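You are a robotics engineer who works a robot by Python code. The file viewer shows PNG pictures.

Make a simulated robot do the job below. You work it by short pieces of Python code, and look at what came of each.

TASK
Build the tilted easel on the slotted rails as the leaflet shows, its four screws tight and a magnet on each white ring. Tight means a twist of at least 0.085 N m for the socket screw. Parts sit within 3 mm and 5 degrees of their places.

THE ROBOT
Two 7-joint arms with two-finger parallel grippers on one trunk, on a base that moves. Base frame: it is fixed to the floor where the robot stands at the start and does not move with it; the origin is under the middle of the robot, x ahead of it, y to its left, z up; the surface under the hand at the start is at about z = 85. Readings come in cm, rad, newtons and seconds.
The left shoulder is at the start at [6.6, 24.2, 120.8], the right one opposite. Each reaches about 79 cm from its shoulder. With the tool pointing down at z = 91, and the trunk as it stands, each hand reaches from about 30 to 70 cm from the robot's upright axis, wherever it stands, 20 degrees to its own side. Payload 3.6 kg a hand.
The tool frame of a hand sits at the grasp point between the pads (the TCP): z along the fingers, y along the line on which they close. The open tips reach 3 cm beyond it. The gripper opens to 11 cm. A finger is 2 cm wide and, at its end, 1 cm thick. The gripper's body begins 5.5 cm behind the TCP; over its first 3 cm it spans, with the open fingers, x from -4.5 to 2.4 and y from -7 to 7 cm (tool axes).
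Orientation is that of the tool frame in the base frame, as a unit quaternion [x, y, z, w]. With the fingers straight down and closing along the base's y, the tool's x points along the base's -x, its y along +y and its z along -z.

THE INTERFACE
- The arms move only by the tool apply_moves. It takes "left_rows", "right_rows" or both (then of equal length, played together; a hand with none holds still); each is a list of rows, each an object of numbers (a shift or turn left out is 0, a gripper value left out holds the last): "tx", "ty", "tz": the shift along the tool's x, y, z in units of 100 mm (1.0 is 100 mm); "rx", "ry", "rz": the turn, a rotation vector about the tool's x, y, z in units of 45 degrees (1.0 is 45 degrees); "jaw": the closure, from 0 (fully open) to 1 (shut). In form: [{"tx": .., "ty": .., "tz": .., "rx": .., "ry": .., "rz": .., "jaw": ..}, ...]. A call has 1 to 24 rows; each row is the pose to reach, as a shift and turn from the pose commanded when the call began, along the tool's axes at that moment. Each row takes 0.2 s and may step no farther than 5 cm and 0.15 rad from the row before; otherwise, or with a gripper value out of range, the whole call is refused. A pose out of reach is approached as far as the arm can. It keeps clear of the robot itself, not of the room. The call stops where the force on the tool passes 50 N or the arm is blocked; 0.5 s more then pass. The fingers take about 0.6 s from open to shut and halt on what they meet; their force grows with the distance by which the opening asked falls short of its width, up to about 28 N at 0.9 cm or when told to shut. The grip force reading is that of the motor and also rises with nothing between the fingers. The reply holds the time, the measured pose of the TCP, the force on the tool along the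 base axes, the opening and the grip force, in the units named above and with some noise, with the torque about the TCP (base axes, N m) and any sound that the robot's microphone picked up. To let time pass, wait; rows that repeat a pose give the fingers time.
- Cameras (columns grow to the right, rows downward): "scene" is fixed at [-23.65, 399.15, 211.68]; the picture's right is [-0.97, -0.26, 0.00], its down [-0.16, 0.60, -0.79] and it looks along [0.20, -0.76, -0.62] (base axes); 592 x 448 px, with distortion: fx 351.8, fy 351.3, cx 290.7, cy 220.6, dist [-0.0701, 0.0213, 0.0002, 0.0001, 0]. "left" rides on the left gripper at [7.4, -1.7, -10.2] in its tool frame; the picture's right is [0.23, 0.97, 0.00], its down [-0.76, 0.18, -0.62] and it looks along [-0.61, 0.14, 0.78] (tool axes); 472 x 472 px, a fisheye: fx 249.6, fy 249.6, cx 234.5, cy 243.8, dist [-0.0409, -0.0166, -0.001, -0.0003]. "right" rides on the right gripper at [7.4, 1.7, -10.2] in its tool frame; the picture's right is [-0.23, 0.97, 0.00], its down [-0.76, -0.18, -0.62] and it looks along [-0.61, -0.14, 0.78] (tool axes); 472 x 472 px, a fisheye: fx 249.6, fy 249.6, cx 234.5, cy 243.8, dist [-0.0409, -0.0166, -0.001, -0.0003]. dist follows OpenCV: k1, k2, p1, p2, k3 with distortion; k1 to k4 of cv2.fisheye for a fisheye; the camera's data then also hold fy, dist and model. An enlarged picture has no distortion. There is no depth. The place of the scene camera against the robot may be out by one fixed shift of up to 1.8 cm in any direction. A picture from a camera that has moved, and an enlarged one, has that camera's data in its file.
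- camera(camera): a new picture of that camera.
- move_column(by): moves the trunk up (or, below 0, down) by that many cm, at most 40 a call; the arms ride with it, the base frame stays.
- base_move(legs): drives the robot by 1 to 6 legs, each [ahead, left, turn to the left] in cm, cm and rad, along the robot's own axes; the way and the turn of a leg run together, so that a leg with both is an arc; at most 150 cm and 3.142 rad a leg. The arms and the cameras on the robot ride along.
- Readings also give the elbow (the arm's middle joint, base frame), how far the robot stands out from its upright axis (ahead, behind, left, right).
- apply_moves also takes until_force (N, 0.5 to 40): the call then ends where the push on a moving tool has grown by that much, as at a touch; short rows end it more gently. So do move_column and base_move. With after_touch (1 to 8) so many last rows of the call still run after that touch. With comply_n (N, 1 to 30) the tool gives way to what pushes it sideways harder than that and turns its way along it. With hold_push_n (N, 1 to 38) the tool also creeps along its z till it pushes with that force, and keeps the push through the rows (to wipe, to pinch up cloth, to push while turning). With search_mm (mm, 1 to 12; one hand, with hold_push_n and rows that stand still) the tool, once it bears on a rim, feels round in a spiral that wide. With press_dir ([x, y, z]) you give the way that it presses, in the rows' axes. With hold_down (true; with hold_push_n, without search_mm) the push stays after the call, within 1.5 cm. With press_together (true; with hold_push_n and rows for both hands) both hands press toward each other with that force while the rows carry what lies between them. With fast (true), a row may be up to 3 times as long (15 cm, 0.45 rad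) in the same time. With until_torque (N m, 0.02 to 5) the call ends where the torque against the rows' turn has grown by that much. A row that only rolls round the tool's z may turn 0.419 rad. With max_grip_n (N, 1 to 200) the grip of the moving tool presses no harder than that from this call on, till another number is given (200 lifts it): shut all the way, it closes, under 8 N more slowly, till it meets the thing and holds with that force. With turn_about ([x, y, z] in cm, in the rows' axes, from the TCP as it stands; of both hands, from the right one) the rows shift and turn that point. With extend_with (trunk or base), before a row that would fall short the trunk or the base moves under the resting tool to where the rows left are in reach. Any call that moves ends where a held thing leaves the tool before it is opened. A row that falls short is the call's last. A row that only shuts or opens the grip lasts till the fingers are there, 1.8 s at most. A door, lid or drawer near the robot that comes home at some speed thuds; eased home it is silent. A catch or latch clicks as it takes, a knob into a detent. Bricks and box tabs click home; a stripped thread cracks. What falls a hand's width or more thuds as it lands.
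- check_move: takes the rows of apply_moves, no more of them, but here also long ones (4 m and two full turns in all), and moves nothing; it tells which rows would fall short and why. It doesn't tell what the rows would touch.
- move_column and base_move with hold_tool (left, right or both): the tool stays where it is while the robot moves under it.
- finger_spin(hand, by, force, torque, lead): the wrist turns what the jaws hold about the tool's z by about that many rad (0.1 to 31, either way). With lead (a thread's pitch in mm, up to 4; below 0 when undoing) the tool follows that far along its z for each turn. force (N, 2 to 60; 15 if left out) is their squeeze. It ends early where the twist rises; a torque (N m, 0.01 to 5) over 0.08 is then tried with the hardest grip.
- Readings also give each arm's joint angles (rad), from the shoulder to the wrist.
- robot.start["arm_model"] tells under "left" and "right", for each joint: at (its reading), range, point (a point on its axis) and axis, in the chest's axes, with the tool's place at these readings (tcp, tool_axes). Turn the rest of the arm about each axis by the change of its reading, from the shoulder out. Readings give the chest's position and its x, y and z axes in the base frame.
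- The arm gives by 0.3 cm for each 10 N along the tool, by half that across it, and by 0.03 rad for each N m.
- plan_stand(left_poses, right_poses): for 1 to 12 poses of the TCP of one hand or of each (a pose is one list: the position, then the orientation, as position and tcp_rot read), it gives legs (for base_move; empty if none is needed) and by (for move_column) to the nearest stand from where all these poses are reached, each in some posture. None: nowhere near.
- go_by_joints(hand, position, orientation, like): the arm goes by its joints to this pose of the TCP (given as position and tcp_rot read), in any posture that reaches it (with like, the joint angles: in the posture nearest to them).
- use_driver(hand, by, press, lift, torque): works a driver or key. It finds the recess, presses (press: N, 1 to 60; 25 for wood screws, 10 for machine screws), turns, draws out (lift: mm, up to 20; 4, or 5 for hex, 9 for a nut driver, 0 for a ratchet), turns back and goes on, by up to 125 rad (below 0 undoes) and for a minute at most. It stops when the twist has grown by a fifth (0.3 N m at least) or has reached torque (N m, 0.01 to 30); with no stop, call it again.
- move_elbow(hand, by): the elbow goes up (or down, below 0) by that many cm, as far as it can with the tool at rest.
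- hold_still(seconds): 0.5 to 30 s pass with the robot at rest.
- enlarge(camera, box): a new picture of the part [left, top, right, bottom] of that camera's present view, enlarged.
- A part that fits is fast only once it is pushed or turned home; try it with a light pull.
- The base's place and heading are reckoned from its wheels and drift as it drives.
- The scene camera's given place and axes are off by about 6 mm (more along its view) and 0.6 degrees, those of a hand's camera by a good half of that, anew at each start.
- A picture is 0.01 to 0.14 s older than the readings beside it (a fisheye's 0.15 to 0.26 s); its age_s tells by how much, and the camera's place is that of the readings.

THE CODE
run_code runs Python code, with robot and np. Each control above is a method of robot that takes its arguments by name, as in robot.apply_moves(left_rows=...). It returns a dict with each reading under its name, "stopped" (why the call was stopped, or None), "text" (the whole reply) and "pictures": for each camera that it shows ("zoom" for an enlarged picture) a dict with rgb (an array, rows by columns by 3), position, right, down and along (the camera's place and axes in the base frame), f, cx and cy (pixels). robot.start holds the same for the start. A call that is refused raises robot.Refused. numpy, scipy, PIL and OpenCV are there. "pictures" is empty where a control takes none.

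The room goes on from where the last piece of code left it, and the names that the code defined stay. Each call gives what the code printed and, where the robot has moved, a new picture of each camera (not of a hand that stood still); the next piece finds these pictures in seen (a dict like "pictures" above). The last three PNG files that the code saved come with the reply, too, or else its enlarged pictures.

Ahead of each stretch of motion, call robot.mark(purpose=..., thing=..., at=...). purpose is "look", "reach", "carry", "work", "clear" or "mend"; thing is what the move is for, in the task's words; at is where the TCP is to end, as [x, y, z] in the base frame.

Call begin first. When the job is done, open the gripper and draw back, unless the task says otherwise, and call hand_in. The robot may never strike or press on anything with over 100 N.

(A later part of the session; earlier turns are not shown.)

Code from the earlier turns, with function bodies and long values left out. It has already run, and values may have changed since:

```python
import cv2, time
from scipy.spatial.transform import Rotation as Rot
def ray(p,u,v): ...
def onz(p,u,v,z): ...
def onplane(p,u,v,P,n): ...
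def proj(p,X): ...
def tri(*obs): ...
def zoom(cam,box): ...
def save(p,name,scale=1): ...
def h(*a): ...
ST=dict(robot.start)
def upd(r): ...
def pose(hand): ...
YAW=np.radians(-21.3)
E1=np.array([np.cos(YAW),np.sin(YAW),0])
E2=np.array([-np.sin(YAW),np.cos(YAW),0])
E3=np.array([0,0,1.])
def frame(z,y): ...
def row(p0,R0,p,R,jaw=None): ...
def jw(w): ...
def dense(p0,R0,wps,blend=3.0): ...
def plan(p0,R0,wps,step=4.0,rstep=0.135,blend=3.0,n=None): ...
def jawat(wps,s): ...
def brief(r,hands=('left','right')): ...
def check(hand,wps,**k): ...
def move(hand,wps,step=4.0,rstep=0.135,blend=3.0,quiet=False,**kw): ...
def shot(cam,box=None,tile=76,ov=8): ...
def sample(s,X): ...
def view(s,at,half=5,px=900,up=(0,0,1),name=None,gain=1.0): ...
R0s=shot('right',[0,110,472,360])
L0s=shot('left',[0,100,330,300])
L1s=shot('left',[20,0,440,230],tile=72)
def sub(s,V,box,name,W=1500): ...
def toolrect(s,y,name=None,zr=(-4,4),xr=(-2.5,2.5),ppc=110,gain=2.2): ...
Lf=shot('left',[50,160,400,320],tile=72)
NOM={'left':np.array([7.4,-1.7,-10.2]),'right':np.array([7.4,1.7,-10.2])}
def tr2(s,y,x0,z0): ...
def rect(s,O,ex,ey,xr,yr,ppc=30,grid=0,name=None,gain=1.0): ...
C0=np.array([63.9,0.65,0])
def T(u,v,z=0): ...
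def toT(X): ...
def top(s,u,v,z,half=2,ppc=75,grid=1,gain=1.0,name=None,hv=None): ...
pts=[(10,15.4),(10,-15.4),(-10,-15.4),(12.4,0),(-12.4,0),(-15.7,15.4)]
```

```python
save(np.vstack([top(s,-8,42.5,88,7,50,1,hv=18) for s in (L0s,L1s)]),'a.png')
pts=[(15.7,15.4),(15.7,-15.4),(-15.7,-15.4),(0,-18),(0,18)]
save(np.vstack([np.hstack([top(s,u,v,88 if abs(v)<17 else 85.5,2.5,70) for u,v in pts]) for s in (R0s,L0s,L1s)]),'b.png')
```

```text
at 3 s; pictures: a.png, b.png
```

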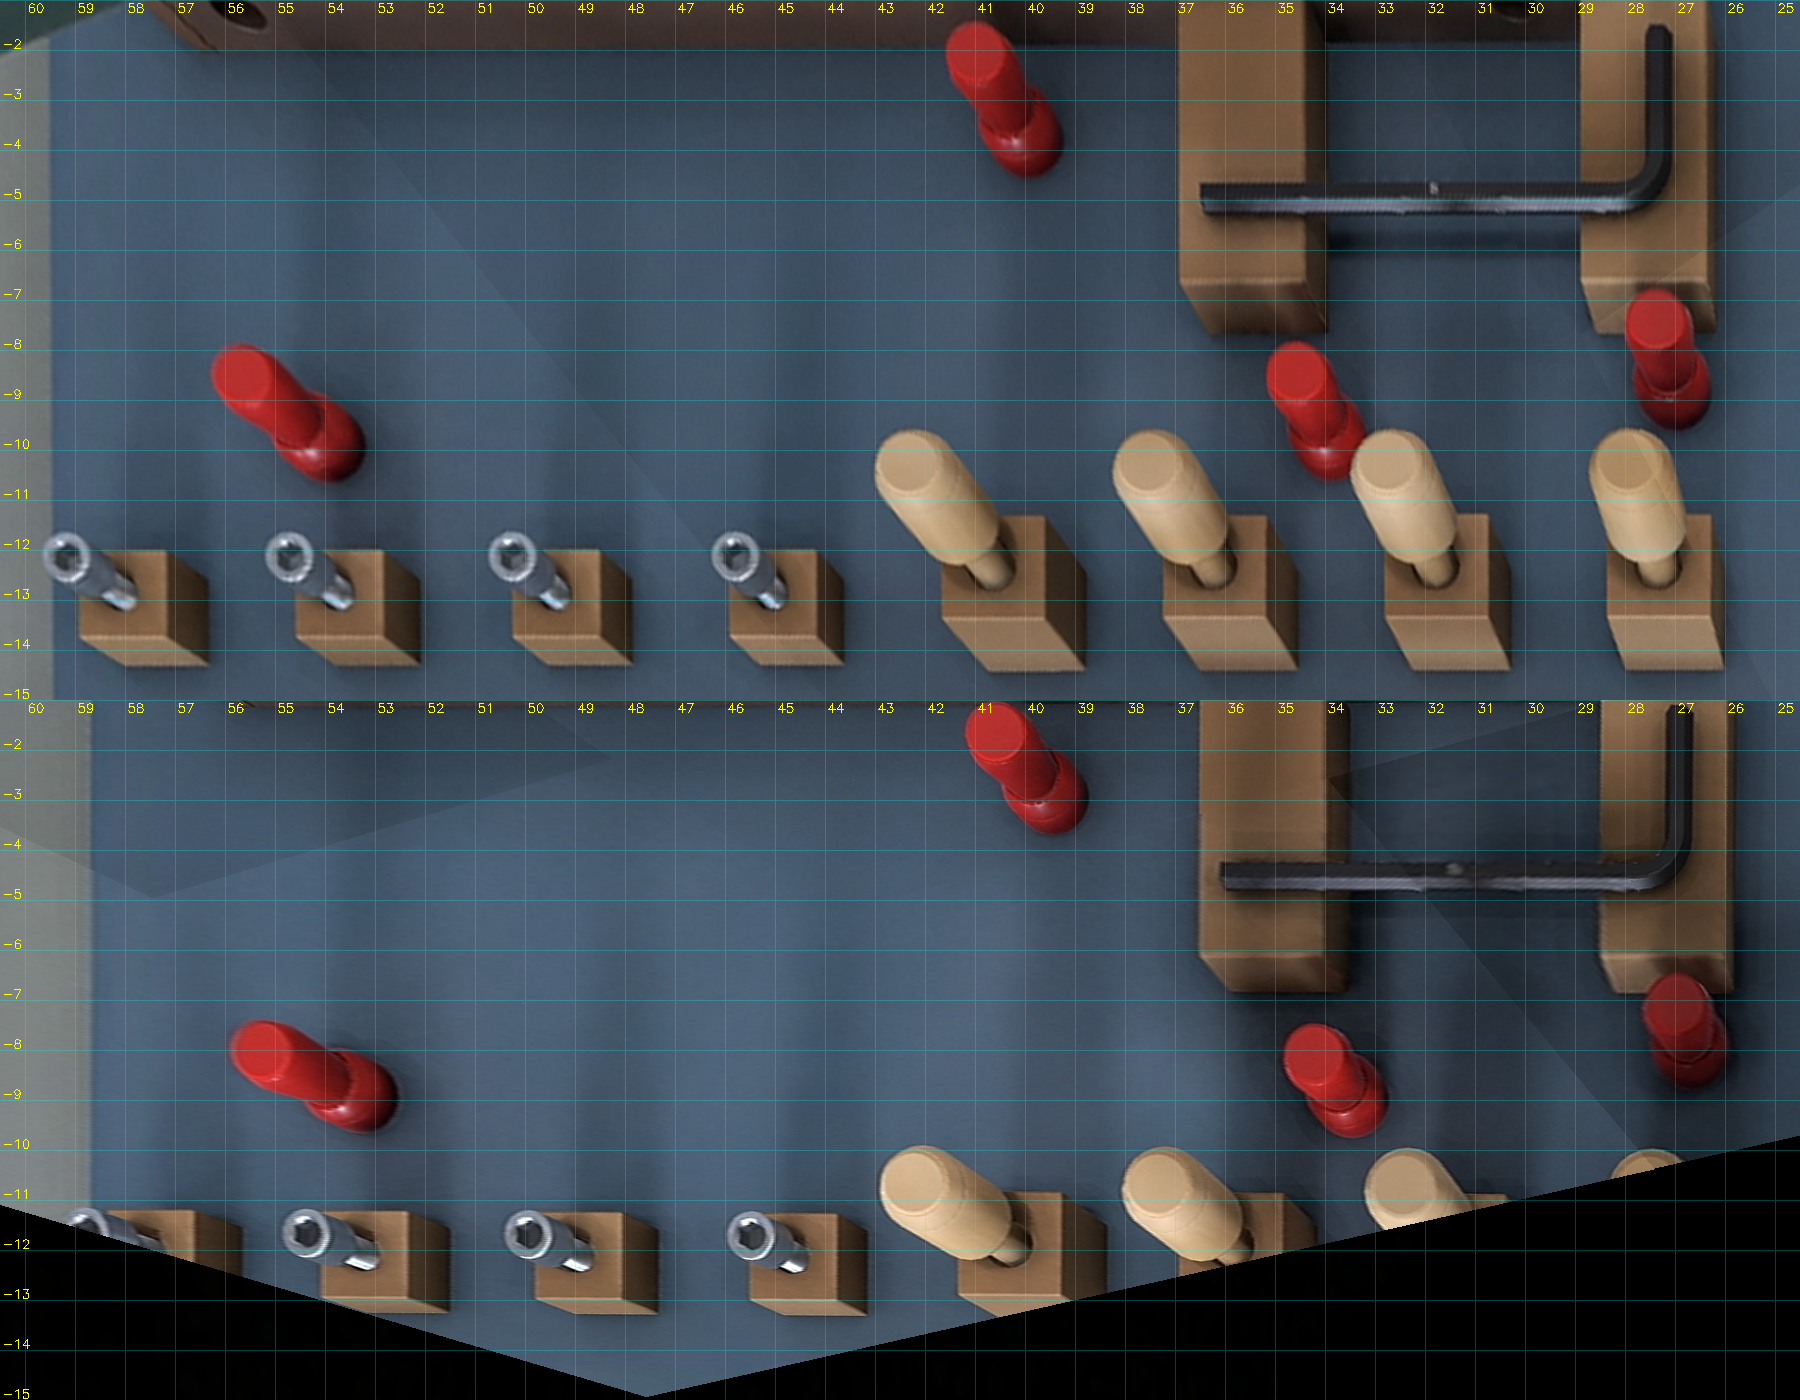

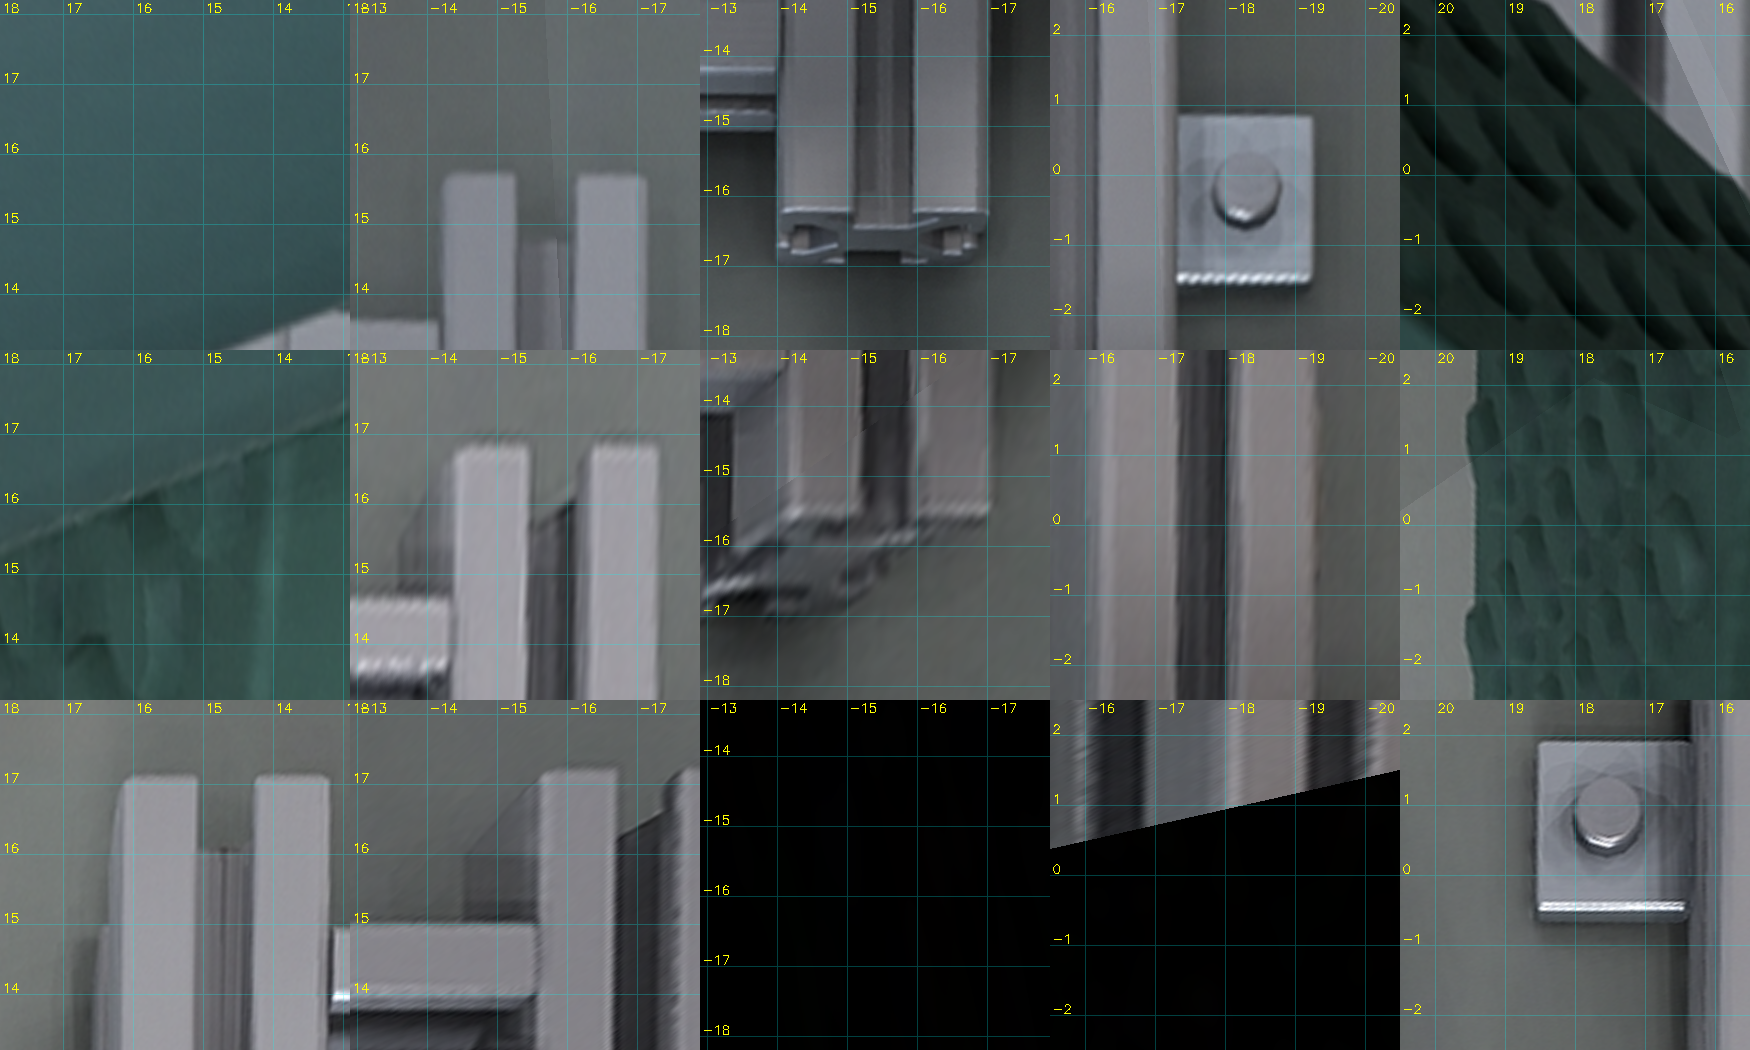

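```python
from scipy.optimize import least_squares
def orth(M):
    U,_,Vt=np.linalg.svd(M);return U@Vt
def camM(s): return np.stack([s['right'],s['down'],s['along']],1)
def raw(s):
    if 'raw' not in s: s['raw']=(np.array(s['position'],float),orth(camM(s)))
    return s['raw']
CAL={'left':np.zeros(6),'right':np.zeros(6)}
def cpose(s,cal=None):
    c=(cal or CAL)[s['cam']];p,M=raw(s)
    return p+M@c[:3],M@Rot.from_rotvec(c[3:]).as_matrix()
def recal(s):
    if s['cam']=='scene': return s
    p,M=cpose(s);s['position']=p;s['right'],s['down'],s['along']=M.T;return s
ML=orth(np.array([[0.2265,0.974,0.0],[-0.761,0.177,-0.624],[-0.608,0.1413,0.7813]]).T)
MR=ML*np.array([[-1,1,1],[1,-1,-1],[-1,1,1]])
MNT={'left':ML,'right':MR};print(MR.T,np.linalg.det(MR))
OBS=[];PAD=[]
def ob(s,name,X,w=1.0):
    raw(s);d=camM(s).T@(np.array(X,float)-s['position']);OBS.append((s,name,d/np.linalg.norm(d),w))
def pad(s,y,x,z,sx,w):
    p,R=s['tcp'];d=camM(s).T@(p+R.apply([x,y,z])-s['position']);PAD.append((s['cam'],d/np.linalg.norm(d),sx,np.sign(y),w))
for s in (R0s,L0s,L1s,Lf): raw(s)
for y,x,z,sx in [(-5.5,-1.975,3.83,-1),(-5.5,0.07,3.79,1),(5.5,-1.005,2.57,-1),(5.5,0.80,2.595,1)]: pad(Lf,y,x,z,sx,11.0)
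for y,x,z,sx in [(-5.5,-1.585,3.275,-1),(-5.5,0.41,3.265,1),(5.5,-0.52,1.70,-1),(5.5,1.235,1.69,1)]: pad(R0s,y,x,z,sx,11.0)
A=dict(m1=(240,375),m2=(975,52),m3=(1296,372),m4=(1655,318),s4=(66,555),s3=(289,556),s2=(512,556),s1=(735,556),p4=(910,464),p3=(1148,464),p2=(1386,464),p1=(1625,463),bf4=(167,550),bf3=(383,550),bf2=(599,550),bf1=(815,550),bn3=(384,636),bn2=(600,636),bn1=(816,636),bb3=(420,666),bb2=(633,666),bb1=(845,666),kt1=(1180,280),kb1=(1212,334))
B=dict(m1=(261,351),m2=(995,32),m3=(1314,353),m4=(1675,302),s3=(306,533),s2=(528,535),s1=(750,536),p4=(915,482),p3=(1157,484),p2=(1400,486),bf4=(195,510),bf3=(408,511),bf2=(621,513),bf1=(836,514),bn3=(408,597),bn2=(622,599),bn1=(836,600),bb3=(450,613),bb2=(659,615),bb1=(868,616),kt1=(1199,254),kb1=(1237,291))
for s,D in((L0s,A),(L1s,B)):
    for k,(x,y) in D.items(): ob(s,k,T(-1-y/50,60.5-x/50,88))
def o1(s,n,c,x,y,ppc=75,h0=150): ob(s,n,T(c[0]-(y-h0)/ppc,c[1]-(x-h0)/ppc,88))
o1(R0s,'nFL',(10,15.4),172,176);o1(R0s,'nFR',(10,-15.4),168,185);o1(R0s,'nNR',(-10,-15.4),162,175);o1(R0s,'pF',(12.4,0),135,72);o1(R0s,'pN',(-12.4,0),123,133);o1(R0s,'eNL',(-15.7,15.4),141,176)
o1(L0s,'nFR',(10,-15.4),170,112);o1(L0s,'nNR',(-10,-15.4),157,123);o1(L0s,'pN',(-12.4,0),197,71);o1(L0s,'eNL',(-15.7,15.4),148,138);o1(L1s,'nFL',(10,15.4),197,95)
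for s,n,c,x,y in[(R0s,'eFR',(15.7,-15.4),196,174),(R0s,'eNR',(-15.7,-15.4),184,209),(L0s,'eFR',(15.7,-15.4),210,96),(L0s,'eNR',(-15.7,-15.4),189,162),(L1s,'eFL',(15.7,15.4),226,75),(L1s,'lFR',(15.7,-15.4),228,69),(R0s,'lFR',(15.7,-15.4),130,174),(L0s,'lFR',(15.7,-15.4),142,96)]: o1(s,n,c,x,y,70,175)
PAR=dict(cx=63.9,cy=0.65,yaw=YAW,ea=16,b=15.4,zr=88,na=10,zn=87.7,pa=12.4,zp=89.2,pw=0.93,zt=3.0,py=0.03)
def railpt(n,P):
    sg={'F':1,'N':-1,'L':1,'R':-1}
    if n[0]=='n' and len(n)==3 and n[1] in 'FN': q=(sg[n[1]]*P['na'],sg[n[2]]*P['b'],P['zn'])
    elif n[0]=='e' and len(n)==3 and n[1] in 'FN': q=(sg[n[1]]*P['ea'],sg[n[2]]*P['b'],P['zr'])
    elif n in('pF','pN'): q=(sg[n[1]]*P['pa'],0,P['zp'])
    else: return None
    c,s_=np.cos(P['yaw']),np.sin(P['yaw']);return np.array([P['cx']+c*q[0]-s_*q[1],P['cy']+s_*q[0]+c*q[1],q[2]])
PTS={}
def BA(show=True):
    global CAL
    keys=list(PAR);free=sorted({n for s,n,d,w in OBS if railpt(n,PAR) is None})
    x0=[CAL['left'],CAL['right'],[PAR[k] for k in keys]]
    for n in free:
        if n not in PTS:
            s,_,d,w=[o for o in OBS if o[1]==n][0];p,M=cpose(s);dd=M@d;PTS[n]=p+dd*35
        x0.append(PTS[n])
    x0=np.concatenate(x0)
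    grp={}
    for n in free:
        if n[-1].isdigit(): grp.setdefault(n.rstrip('0123456789'),[]).append(n)
    def un(x):
        cal={'left':x[:6],'right':x[6:12]};P=dict(zip(keys,x[12:12+len(keys)]));Q=dict(zip(free,x[12+len(keys):].reshape(-1,3)));return cal,P,Q
    def res(x,det=False):
        cal,P,Q=un(x);r=[];cp={};dd=[]
        for s,n,d,w in OBS:
            if id(s) not in cp: cp[id(s)]=cpose(s,cal)
            p,M=cp[id(s)];X=Q[n] if n in Q else railpt(n,P);e=M.T@(X-p);L=np.linalg.norm(e);r.append((e/L-d)/0.0008*w);dd.append((n,round(float(np.linalg.norm(e-L*d)),2)))
        for cam,d,sx,sy,w in PAD:
            c=cal[cam];p=NOM[cam]+MNT[cam]@c[:3];M=MNT[cam]@Rot.from_rotvec(c[3:]).as_matrix()
            e=M.T@(np.array([sx*P['pw'],sy*(w/2+P['py']),P['zt']])-p);L=np.linalg.norm(e);r.append((e-L*d)/0.02);dd.append(('pad',round(float(np.linalg.norm(e-L*d)),3)))
        for c in cal.values(): r+=[c[:3]/0.25,c[3:]/0.005]
        r.append([(P['zt']-3)/0.2,(P['py']-0.03)/0.04])
        for g,ns in grp.items():
            z=np.array([Q[n][2] for n in ns]);r.append((z-z.mean())/0.02)
        for n in free: r.append((Q[n]-PTS[n])/100)
        return dd if det else np.concatenate(r)
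    f=least_squares(res,x0,loss='soft_l1',x_scale='jac')
    CAL,P,Q=un(f.x);PAR.update(P);PTS.update(Q)
    sd=np.sqrt(np.diag(np.linalg.pinv(f.jac.T@f.jac)))
    if show:
        print('cost',f.cost);print('L',CAL['left'][:3],np.degrees(CAL['left'][3:]),'sd',sd[:3],np.degrees(sd[3:6]));print('R',CAL['right'][:3],np.degrees(CAL['right'][3:]),'sd',sd[6:9],np.degrees(sd[9:12]))
        print({k:(round(float(PAR[k]),3),round(float(sd[12+i]),3)) for i,k in enumerate(keys)});print([q for q in res(f.x,True) if q[1]>0.06 or q[0]=='pad'])
    for s,n,d,w in OBS: recal(s)
BA()
for n in PTS: print(n,toT(PTS[n]))
```

```text
[[-0.226  0.974 -0.   ]
 [-0.761 -0.177 -0.624]
 [-0.608 -0.141  0.781]] 0.9999999999999994
cost 9.938788015825722
L [-0.263 -0.027 -0.511] [0.203 0.099 0.559] sd [0.024 0.077 0.047] [0.098 0.067 0.048]
R [-0.315 -0.153 -0.185] [-0.226 -0.08   0.135] sd [0.043 0.09  0.054] [0.115 0.139 0.071]
{'cx': (63.5, 0.127), 'cy': (0.237, 0.088), 'yaw': (-0.38, 0.001), 'ea': (15.947, 0.061), 'b': (15.454, 0.04), 'zr': (88.29, 0.139), 'na': (9.981, 0.042), 'zn': (88.032, 0.143), 'pa': (12.454, 0.056), 'zp': (89.406, 0.14), 'pw': (0.956, 0.011), 'zt': (2.746, 0.136), 'py': (0.054, 0.039)}
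[('pad', 0.003), ('pad', 0.006), ('pad', 0.01), ('pad', 0.006), ('pad', 0.009), ('pad', 0.004), ('pad', 0.003), ('pad', 0.007)]
bb1 [-13.331  44.474  85.988]
bb2 [-13.298  48.947  85.988]
bb3 [-13.25   53.437  85.988]
bf1 [-11.55   44.471  87.076]
bf2 [-11.515  48.931  87.076]
bf3 [-11.466  53.375  87.075]
bf4 [-11.432  57.825  87.075]
bn1 [-13.336  44.445  87.122]
bn2 [-13.303  48.889  87.122]
bn3 [-13.256  53.341  87.122]
kb1 [-6.457 36.624 85.977]
kt1 [-6.55  36.673 87.708]
lFR [ 15.554 -15.171  88.35 ]
m1 [-8.691 55.28  88.28 ]
m2 [-2.41  40.502 88.281]
m3 [-8.811 34.142 88.28 ]
m4 [-7.82  26.956 88.281]
p1 [-12.563  27.035  91.218]
p2 [-12.538  31.519  91.218]
p3 [-12.492  35.96   91.218]
p4 [-12.446  40.399  91.218]
s1 [-12.459  45.338  88.418]
s2 [-12.425  49.789  88.418]
s3 [-12.378  54.248  88.418]
s4 [-12.321  58.722  88.418]
at 3 s; pictures: none, as the robot has not moved
```

```python
def setframe():
    global C0,YAW,E1,E2
    C0=np.array([PAR['cx'],PAR['cy'],0]);YAW=PAR['yaw'];E1=np.array([np.cos(YAW),np.sin(YAW),0]);E2=np.array([-np.sin(YAW),np.cos(YAW),0])
setframe()
top(R0s,0,-42,85.9,24,26,2,1.3,'a.png',hv=22)
SC1=shot('scene',[290,45,350,105],tile=60)
view(SC1,T(2,-38,100),26,1200,name='b.png',gain=1.3);
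print(toT([-0.52,0.07,0]),toT(pose('right')[0]),toT(pose('left')[0]))
```

```text
[-59.396 -23.889   0.   ] [-19.491 -11.782 118.04 ] [-11.366  24.214 122.03 ]
at 3 s; pictures: a.png, b.png
```

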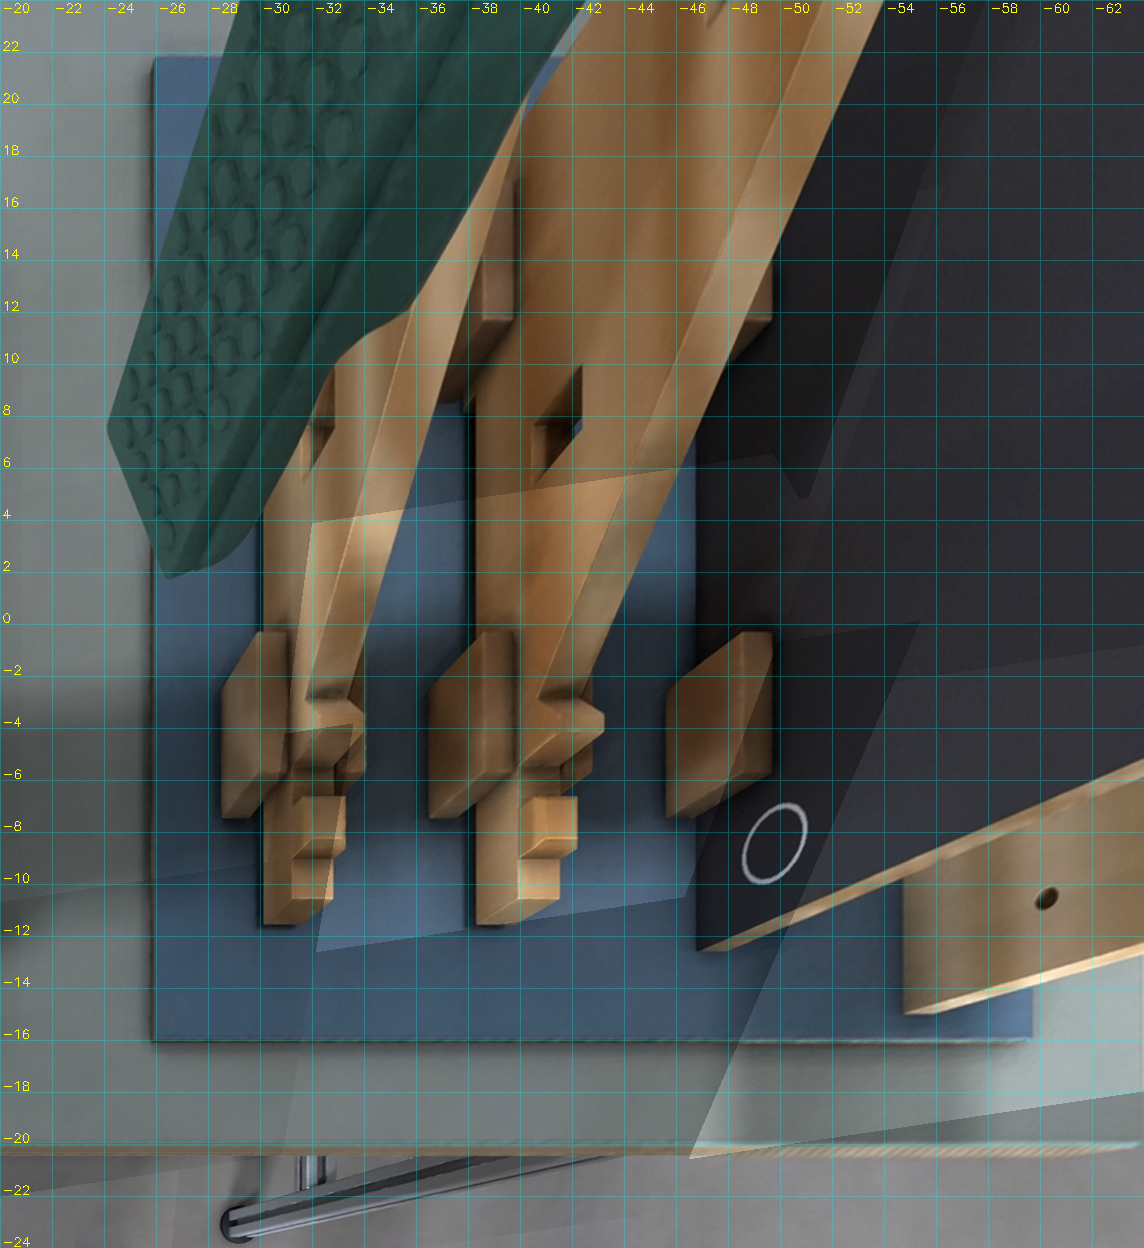

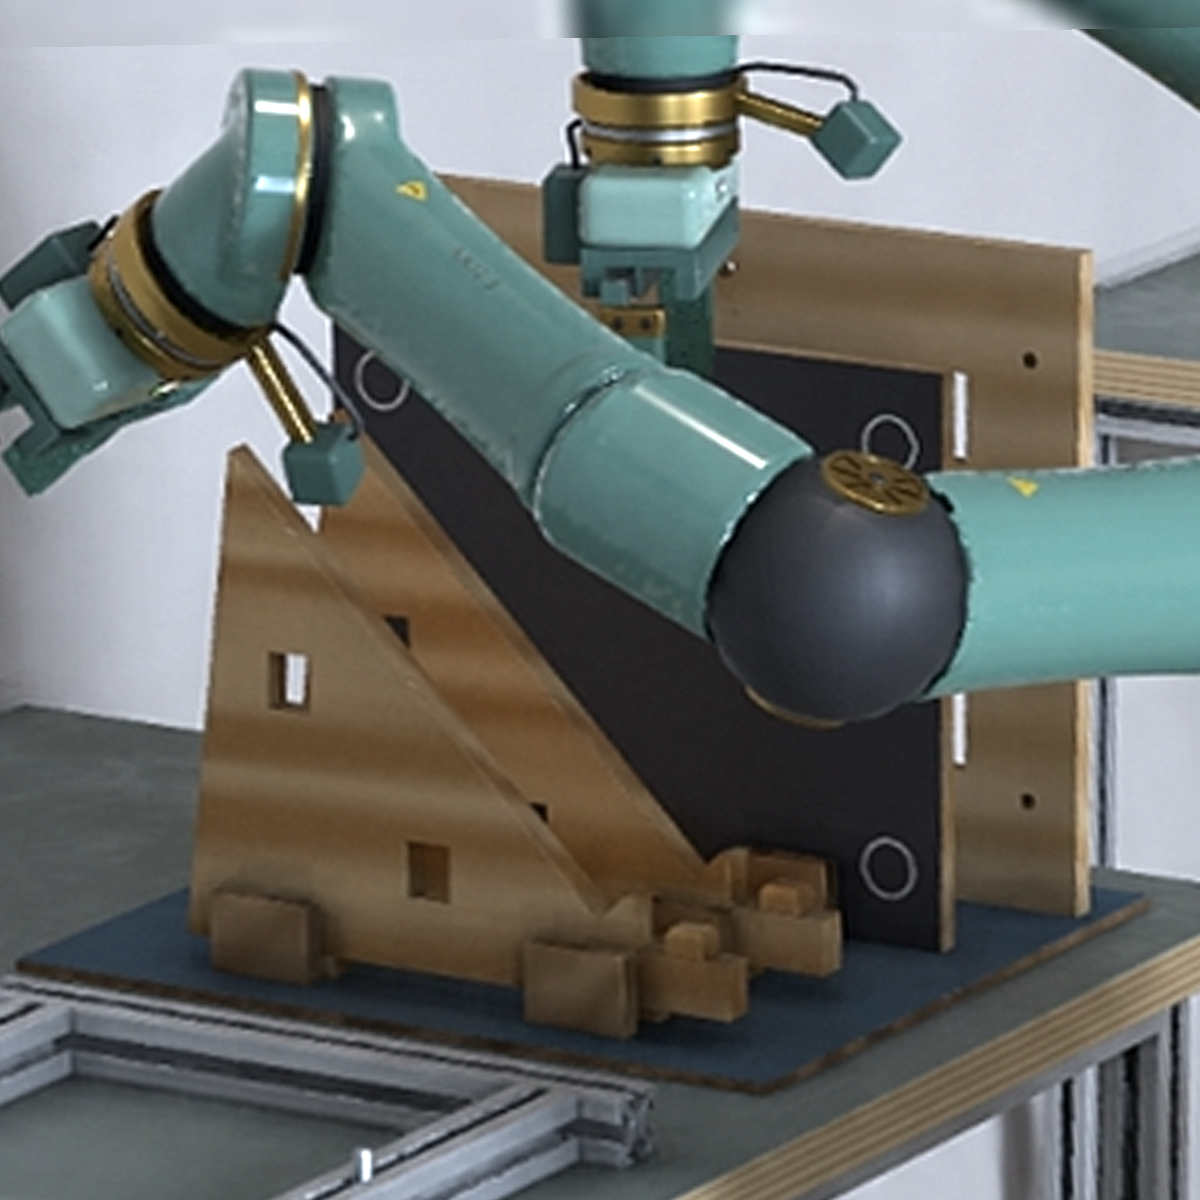

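```python
def side(s,v,ur,zr,ppc=30,grid=2,name=None,gain=1.3): return rect(s,T(0,v,0),E1,E3,ur,zr,ppc,grid,name,gain)
side(R0s,-54.75,(24,-18),(118,84),27,2,'a.png');side(R0s,-46.75,(24,-18),(118,84),27,2,'b.png');side(R0s,-37.7,(20,-14),(112,84),36,2,'c.png');
```

```text
at 3 s; pictures: a.png, b.png, c.png
```

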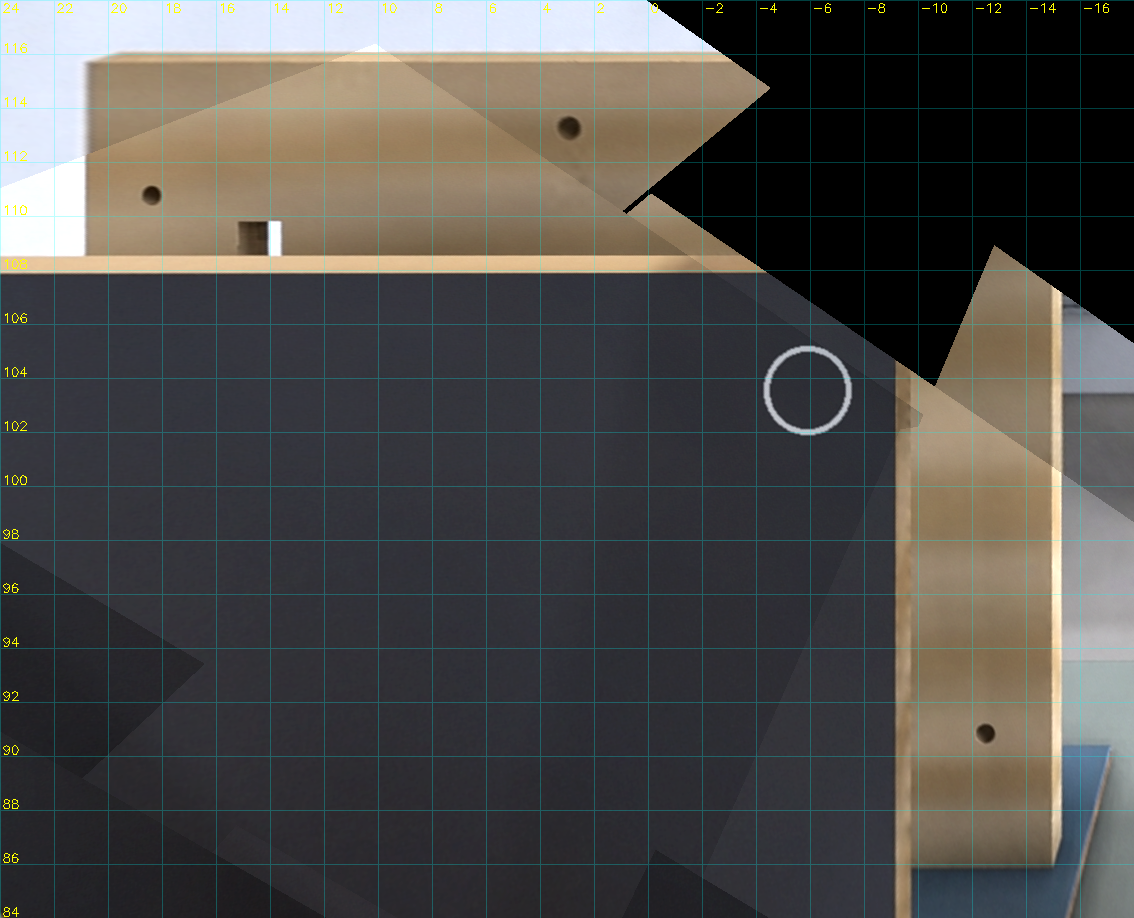

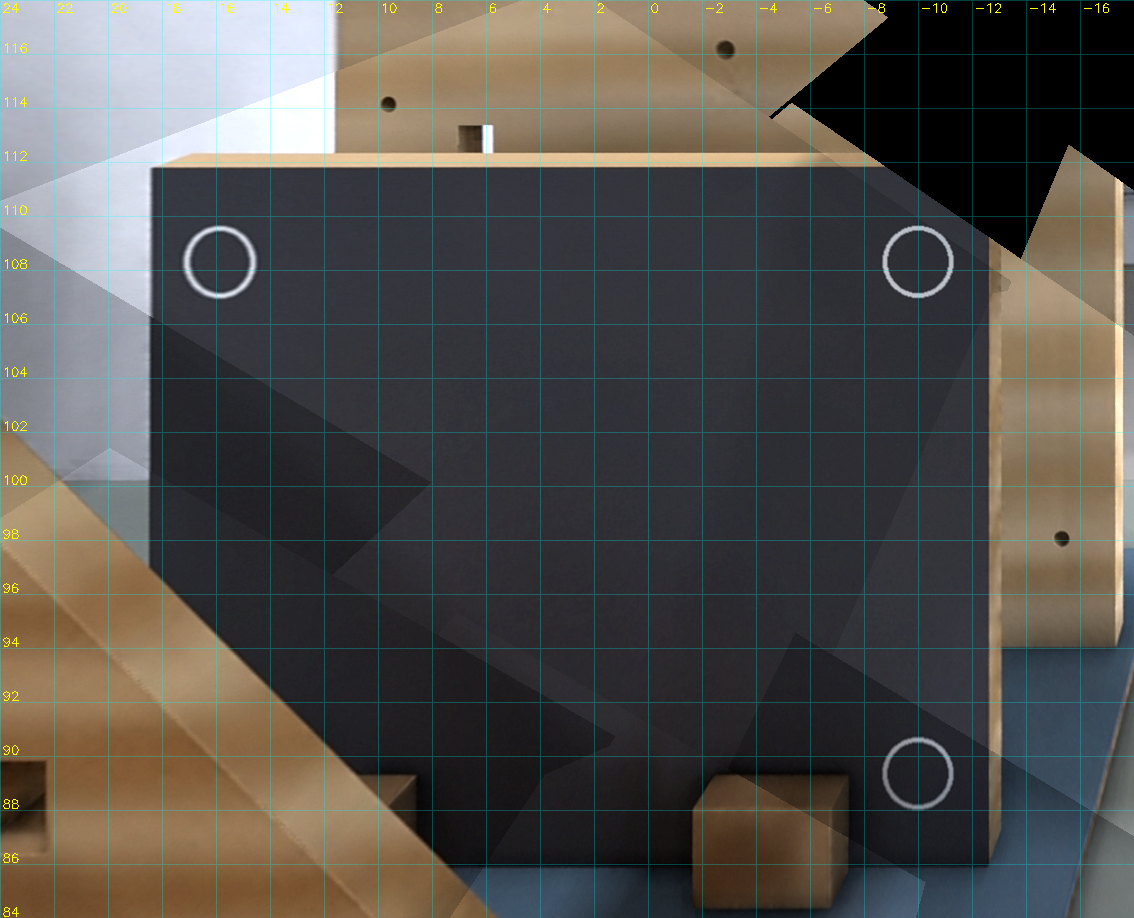

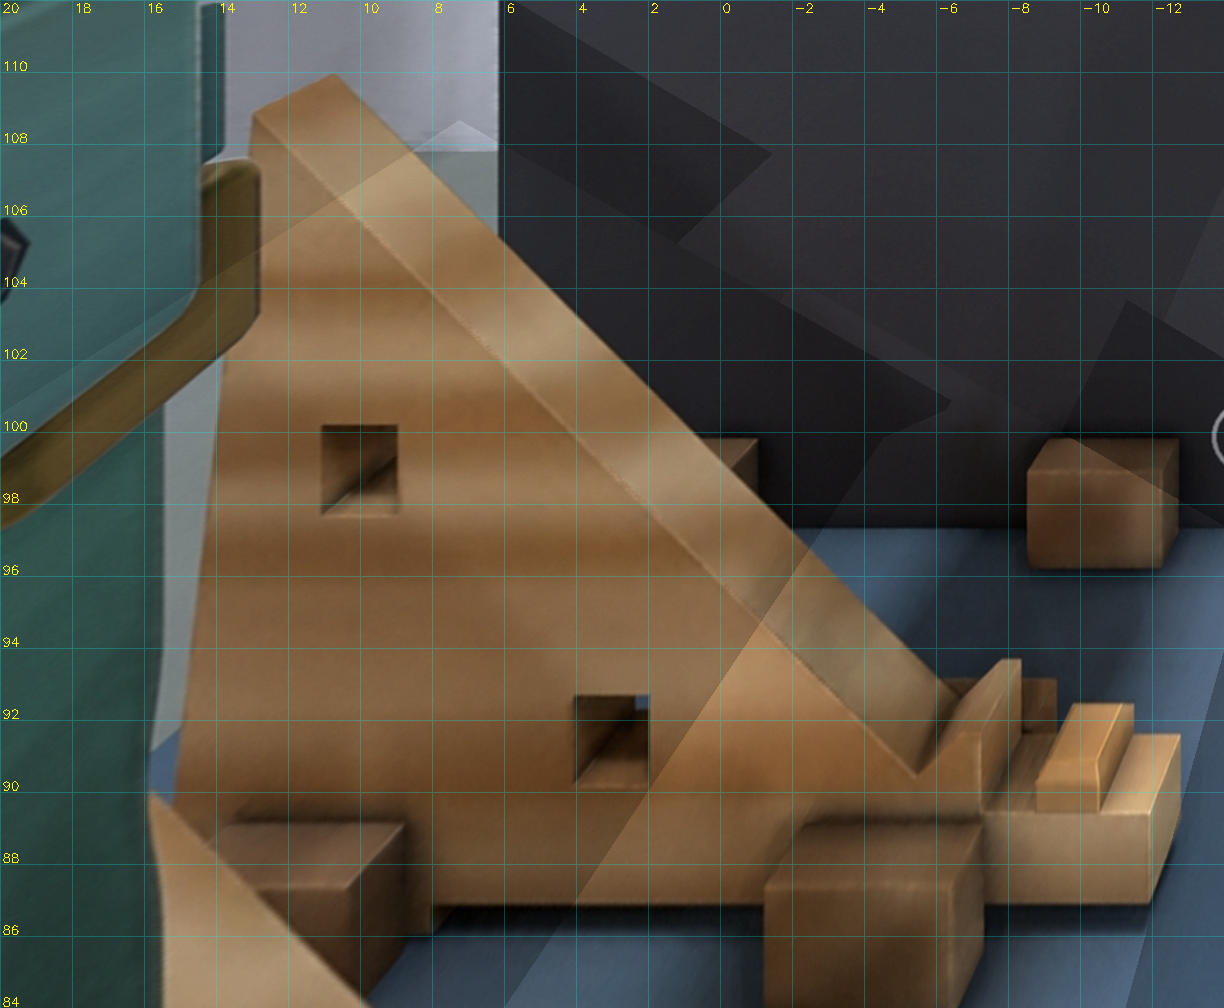

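```python
def D(u,v,z): return u*E1+v*E2+z*E3
def ori(yaw=0,pitch=0,roll=0):
    # tool down, y along E2; yaw (deg, ccw), then pitch about tool y (fingers toward -x), roll about tool x (fingers toward +y)
    return Rot.from_rotvec(E3*np.radians(yaw))*frame(-E3,E2)*Rot.from_rotvec([0,-np.radians(pitch),0])*Rot.from_rotvec([-np.radians(roll),0,0])
def dirT(d): return np.array([d@E1,d@E2,d[2]])
def brief(r,hands=('left','right')):
    for hd in hands:
        p,R=pose(hd)
        print(hd,'T',toT(p),'z',dirT(R.apply([0,0,1])),'y',dirT(R.apply([0,1,0])),'F',dirT(np.array(ST[hd+'_wrist_force'])).round(1),'M',dirT(np.array(ST[hd+'_torque'])).round(2),'w',ST[hd+'_grip_width'],'g',ST[hd+'_grasp_force'])
        print('   elbow',toT(ST[hd+'_elbow']).round(1),'q',ST[hd+'_joint angles'])
    if r is not None:
        print('t',r.get('time_s'),'stopped:',r.get('stopped'),'chest',ST['chest position'],'base',ST['robot x, y, heading'])
        known=('time_s','left_','right_','trunk travel','robot x','stands out','chest ')
        for l in r['text'].split('\n'):
            if not l.startswith(known): print('  |',l)
def chk(hand,wps):
    p0,R0=pose(hand);r=robot.check_move(**{hand+'_rows':[row(p0,R0,w[0],w[1]) for w in wps]});print(r['text']);return r
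print(dirT(ori(-90,0,82).apply([0,0,1])),dirT(ori(-90,0,82).apply([0,1,0])),dirT(ori(-45,35).apply([0,0,1])))
W=[(T(-12,-35,124),ori(10)),(T(2.93,-55.35,123),ori()),(T(2.93,-55.35,112),ori()),(T(2.93,-55.35,118),ori()),(T(-6,-57,119),ori(-10)),(T(-17,-55,119),ori(-45)),(T(-19,-40,119),ori(-85)),(T(-19,-15,119),ori(-90,0,5)),(T(-16,-5,116),ori(-90,0,30)),(T(-13,0,107),ori(-90,0,60)),(T(-11.5,0,97),ori(-90,0,82)),(T(-11.5,0,92.6),ori(-90,0,82)),(T(-17,0,93.3),ori(-90,0,82)),(T(-17,0,88.9),ori(-90,0,90)),(T(-21,0,88.9),ori(-90,0,90))]
chk('right',W);chk('left',[(T(-16,27,120),ori(-45,35))]);
```

```text
[ 0.99   0.    -0.139] [0.139 0.    0.99 ] [ 0.406 -0.406 -0.819]
right hand would fall short: row 2, 3, 4, 5, 6, 7, 11, 12, 13, 14, 15 (row 2: joint 1, 3, 7 at its end (1 is at the shoulder); short by 16.9 cm and 0.105 rad; another posture of the arm reaches the last pose; with extend_with the robot looks for a place from which the rows are in reach)
every row is in reach
at 3 s; pictures: scene
```

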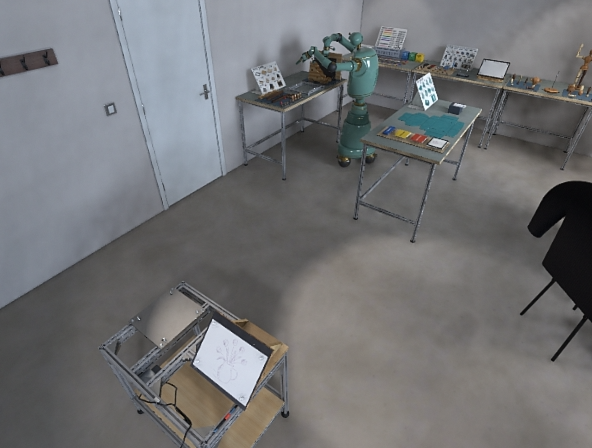

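```python
AM=robot.start['arm_model']
class Arm:
    def __init__(s,h):
        m=AM[h];s.h=h;s.q0=np.array(m['at']);s.lo,s.hi=np.array(m['range']).T;s.P=np.array(m['point']);A=np.array(m['axis']);s.A=A/np.linalg.norm(A,axis=1)[:,None]
        s.tcp=np.array(m['tcp']);s.R=orth(np.array(m['tool_axes']).T)
        s.K=[np.array([[0,-a[2],a[1]],[a[2],0,-a[0]],[-a[1],a[0],0]]) for a in s.A];s.K2=[k@k for k in s.K]
    def fk(s,q,ch):
        t,R=ch[0].copy(),ch[1].copy();ps=np.zeros((7,3));ax=np.zeros((7,3));d=q-s.q0;sn=np.sin(d);cs=1-np.cos(d)
        for i in range(7):
            ps[i]=R@s.P[i]+t;ax[i]=R@s.A[i];R=R@(np.eye(3)+sn[i]*s.K[i]+cs[i]*s.K2[i]);t=ps[i]-R@s.P[i]
        return R@s.tcp+t,R@s.R,ps,ax
    def ik(s,q,p,Rm,ch,it=60,ns=0.0,mg=0.03):
        q=np.array(q,float);lo=s.lo+mg;hi=s.hi-mg
        for k in range(it):
            pp,RR,ps,ax=s.fk(q,ch);e=np.concatenate([(p-pp)/30,cv2.Rodrigues(Rm@RR.T)[0][:,0]]);n=np.linalg.norm(e)
            if n<1e-3 and (ns==0 or k>=4): break
            J=np.vstack([np.cross(ax,pp-ps).T/30,ax.T]);e=e*min(1,0.3/max(n,1e-9));w=np.ones(7)
            for _ in range(3):
                Jw=J*w;Ji=Jw.T@np.linalg.inv(Jw@Jw.T+1e-3*np.eye(6));dq=w*(Ji@e)
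                if ns and k<4:
                    g=np.maximum(0,0.6-(q-s.lo))-np.maximum(0,0.6-(s.hi-q));dq+=w*(ns*(g*w-Ji@(Jw@(g*w))))
                bad=((q+dq<lo)&(dq<0)&(q<lo+1e-4))|((q+dq>hi)&(dq>0)&(q>hi-1e-4))
                if not bad.any(): break
                w[bad]=0
            q=np.clip(q+dq,lo,hi)
        return q,n
    def margin(s,q): return np.minimum(q-s.lo,s.hi-q)
ARM={h_:Arm(h_) for h_ in('left','right')}
def chest(): return np.array(ST['chest position'],float),orth(np.array(ST['chest axes']).T)
def chest_at(u,v,head,dz=0,fwd=5.2,pitch=0.128):
    Rz=Rot.from_rotvec([0,0,YAW+np.radians(head)]);return T(u,v,120.94+dz)+Rz.apply([fwd,0,0]),(Rz*Rot.from_rotvec([0,pitch,0])).as_matrix()
for h_ in ARM:
    pp,RR,ps,ax=ARM[h_].fk(np.array(ST[h_+'_joint angles']),chest());print(pp,pose(h_)[0],ps[3],ST[h_+'_elbow'],(Rot.from_matrix(RR).inv()*pose(h_)[1]).magnitude())
rng=np.random.default_rng(0)
def sols(h_,p,R,ch=None,n=40):
    a=ARM[h_];ch=ch or chest();out=[]
    for i in range(n):
        q,e=a.ik(rng.uniform(a.lo,a.hi),p,R.as_matrix(),ch,80)
        if e<2e-3 and all(np.abs(q-o).max()>0.3 for o in out): out.append(q)
    return out
def track(h_,q,p0,R0,wps,ch=None,ns=0.5,show=False):
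    a=ARM[h_];ch=ch or chest();pl=plan(p0,R0,wps);worst=0;mm=9;last=-1;Q=[]
    for k,(p,R,sg) in enumerate(pl):
        qn,e=a.ik(q,p,R.as_matrix(),ch,30,ns);j=np.abs(qn-q).max();q=qn;worst=max(worst,e);mm=min(mm,a.margin(q).min());Q.append(q)
        if show and (int(sg+0.02)!=last or k==len(pl)-1):
            last=int(sg+0.02);print('%.1f'%sg,q.round(2),'e %.3f'%e,'elb',toT(a.fk(q,ch)[2][3]).round(0))
    return worst,mm,Q
track('right',np.array(ST['right_joint angles']),*pose('right'),W,show=True);
for yaw in(0,180):
    print('grasp',yaw)
    for q in sorted(sols('right',T(2.93,-55.35,112),ori(yaw)),key=lambda q:(np.sign(q[5]),q[2])): print(q.round(2),toT(ARM['right'].fk(q,chest())[2][3]).round(0))
for R in(ori(-90,0,90),ori(90,0,-90)):
    print('place')
    for q in sorted(sols('right',T(-17,0,89),R),key=lambda q:(np.sign(q[5]),q[2])): print(q.round(2),toT(ARM['right'].fk(q,chest())[2][3]).round(0))
```

```text
[ 61.922  26.903 122.002] [ 61.92  26.94 122.03] [ 26.707  48.049 123.597] [26.87, 48.32, 123.73] 0.0027318832758795094
[ 41.046  -3.41  118.004] [ 41.03  -3.48 118.04] [ 32.912 -31.173 136.244] [32.64, -31.13, 136.28] 0.003348455705888529
0.1 [ 2.26  0.39 -1.7   1.77 -1.65  1.89 -2.38] e 0.000 elb [-17. -43. 136.]
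1.0 [ 2.53  0.99 -1.88  1.88 -1.86  2.28 -2.87] e 0.001 elb [-22. -61. 134.]
2.0 [ 2.84  1.11 -2.54  1.6  -1.87  1.94 -2.97] e 0.265 elb [-26. -66. 134.]
3.9 [ 2.76  1.17 -2.54  1.62 -1.9   1.88 -2.97] e 0.210 elb [-25. -67. 131.]
4.4 [ 2.87  1.23 -2.54  1.68 -1.98  2.04 -2.97] e 0.184 elb [-27. -68. 131.]
5.2 [ 2.94  1.41 -2.4   1.84 -2.26  2.44 -2.97] e 0.123 elb [-29. -71. 126.]
6.1 [ 2.94  1.37 -2.54  1.91 -2.48  2.83 -2.72] e 0.375 elb [-28. -70. 127.]
7.0 [ 2.37  1.22 -1.65  2.27 -1.88  2.32 -1.02] e 0.000 elb [-23. -66. 129.]
8.0 [ 2.19  0.42 -1.57  1.86 -1.88  2.04 -0.42] e 0.000 elb [-16. -43. 135.]
9.2 [ 2.2   0.01 -1.8   1.69 -2.29  1.92 -0.17] e 0.000 elb [-19. -31. 135.]
10.0 [ 2.17 -0.3  -2.15  1.6  -2.53  1.83  0.16] e 0.000 elb [-23. -23. 133.]
11.2 [ 1.94 -0.37 -2.42  1.52 -2.83  1.89  0.34] e 0.202 elb [-23. -21. 125.]
12.3 [ 1.89 -0.37 -2.43  1.52 -2.83  1.88  0.37] e 0.270 elb [-22. -21. 124.]
13.3 [ 1.91 -0.37 -2.41  1.59 -2.83  1.93  0.38] e 0.370 elb [-22. -21. 124.]
14.6 [ 1.88 -0.37 -2.43  1.61 -2.83  1.94  0.41] e 0.506 elb [-22. -21. 124.]
15.0 [ 1.89 -0.37 -2.4   1.65 -2.83  1.97  0.41] e 0.532 elb [-22. -21. 124.]
grasp 0
[ 2.6   1.18 -2.47  1.43  2.5  -1.92  1.1 ] [-24. -66. 130.]
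[ 1.35  1.2  -0.73  1.43  2.62 -2.83  1.77] [-21. -65. 118.]
[-0.31  2.36 -0.06  1.43  2.83 -1.42  0.63] [-24. -60. 139.]
[-0.38  2.09  0.34  1.43  2.58 -1.72  0.95] [-24. -65. 134.]
[ 1.59  0.02  1.08  1.43 -0.17 -2.76  0.21] [-14. -35. 119.]
[-0.88  1.87  1.16  1.43  2.45 -2.15  1.26] [-23. -67. 126.]
[-1.12  1.85  1.49  1.43  2.45 -2.27  1.34] [-23. -67. 124.]
[ 2.26 -0.01  1.97  1.43 -1.73 -1.58 -0.37] [-18. -36. 136.]
[ 2.5   1.22 -2.31  1.43 -1.99  2.    2.97] [-24. -66. 128.]
[-0.33  2.48 -0.19  1.43 -0.9   1.32  2.89] [-24. -57. 141.]
[-0.77  1.89  1.02  1.43 -2.1   2.09  2.94] [-23. -67. 127.]
[1.57 0.03 1.06 1.43 0.52 2.83 0.89] [-14. -35. 118.]
[-1.12  1.85  1.49  1.43 -2.34  2.27  2.84] [-23. -67. 124.]
grasp 180
[ 2.46  1.23 -2.25  1.43  2.47 -2.03 -1.96] [-24. -67. 128.]
[ 1.35  1.2  -0.73  1.43  2.62 -2.83 -1.38] [-21. -65. 118.]
[-0.31  2.36 -0.06  1.43  2.83 -1.42 -2.51] [-24. -60. 139.]
[ 1.88 -0.07  1.47  1.43 -1.01 -2.11  2.87] [-15. -33. 127.]
[-1.12  1.85  1.49  1.43  2.45 -2.27 -1.8 ] [-23. -67. 124.]
[ 2.04 -0.07  1.69  1.43 -1.33 -1.86  2.78] [-16. -33. 131.]
[ 2.49  0.14  2.3   1.43 -2.24 -1.33  2.91] [-20. -41. 141.]
[ 2.31  1.26 -2.03  1.43 -2.15  2.12 -0.22] [-23. -67. 126.]
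[ 1.81  1.28 -1.38  1.43 -2.48  2.39 -0.38] [-22. -67. 123.]
[-0.34  2.52 -0.23  1.43 -0.83  1.3  -0.29] [-24. -56. 142.]
[-0.32  2.25  0.08  1.43 -1.31  1.52 -0.13] [-25. -62. 137.]
[-0.51  1.97  0.63  1.43 -1.86  1.9  -0.14] [-24. -66. 130.]
[ 1.57  0.03  1.06  1.43  0.52  2.83 -2.25] [-14. -35. 118.]
[ 2.02 -0.07  1.65  1.43  0.64  1.9  -1.57] [-16. -33. 130.]
[ 2.64  0.3   2.54  1.43 -0.17  1.23 -0.7 ] [-22. -47. 143.]
place
[ 1.16 -0.37 -2.18  1.07  1.06 -2.63 -1.44] [-27. -22. 105.]
[ 0.98 -0.29 -1.9   1.07  0.55 -2.52 -1.75] [-28. -25. 101.]
[ 0.83 -0.25 -1.67  1.07  0.13 -2.34 -2.01] [-30. -27.  98.]
[ 0.36 -0.37 -0.96  1.07 -1.09 -1.66 -2.58] [-41. -28.  94.]
[ 1.16 -0.37 -2.18  1.07  2.03  2.63 -0.47] [-27. -22. 105.]
[ 0.92 -0.27 -1.8   1.07  1.62  2.45 -0.61] [-29. -26. 100.]
[ 0.39 -0.36 -1.    1.07  1.08  1.7  -0.46] [-40. -28.  94.]
place
[ 1.16 -0.37 -2.18  1.07  1.06 -2.63  1.7 ] [-27. -22. 105.]
[ 0.69 -0.25 -1.47  1.07 -0.25 -2.16  0.91] [-33. -28.  96.]
[ 0.51 -0.3  -1.2   1.07 -0.71 -1.89  0.69] [-37. -28.  94.]
[ 0.37 -0.37 -0.96  1.07 -1.09 -1.66  0.56] [-41. -28.  94.]
[ 1.07 -0.32 -2.03  1.07  1.83  2.59  2.58] [-27. -24. 103.]
[ 0.46 -0.32 -1.11  1.07  1.15  1.81  2.65] [-39. -28.  94.]
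at 3 s; pictures: none, as the robot has not moved
```

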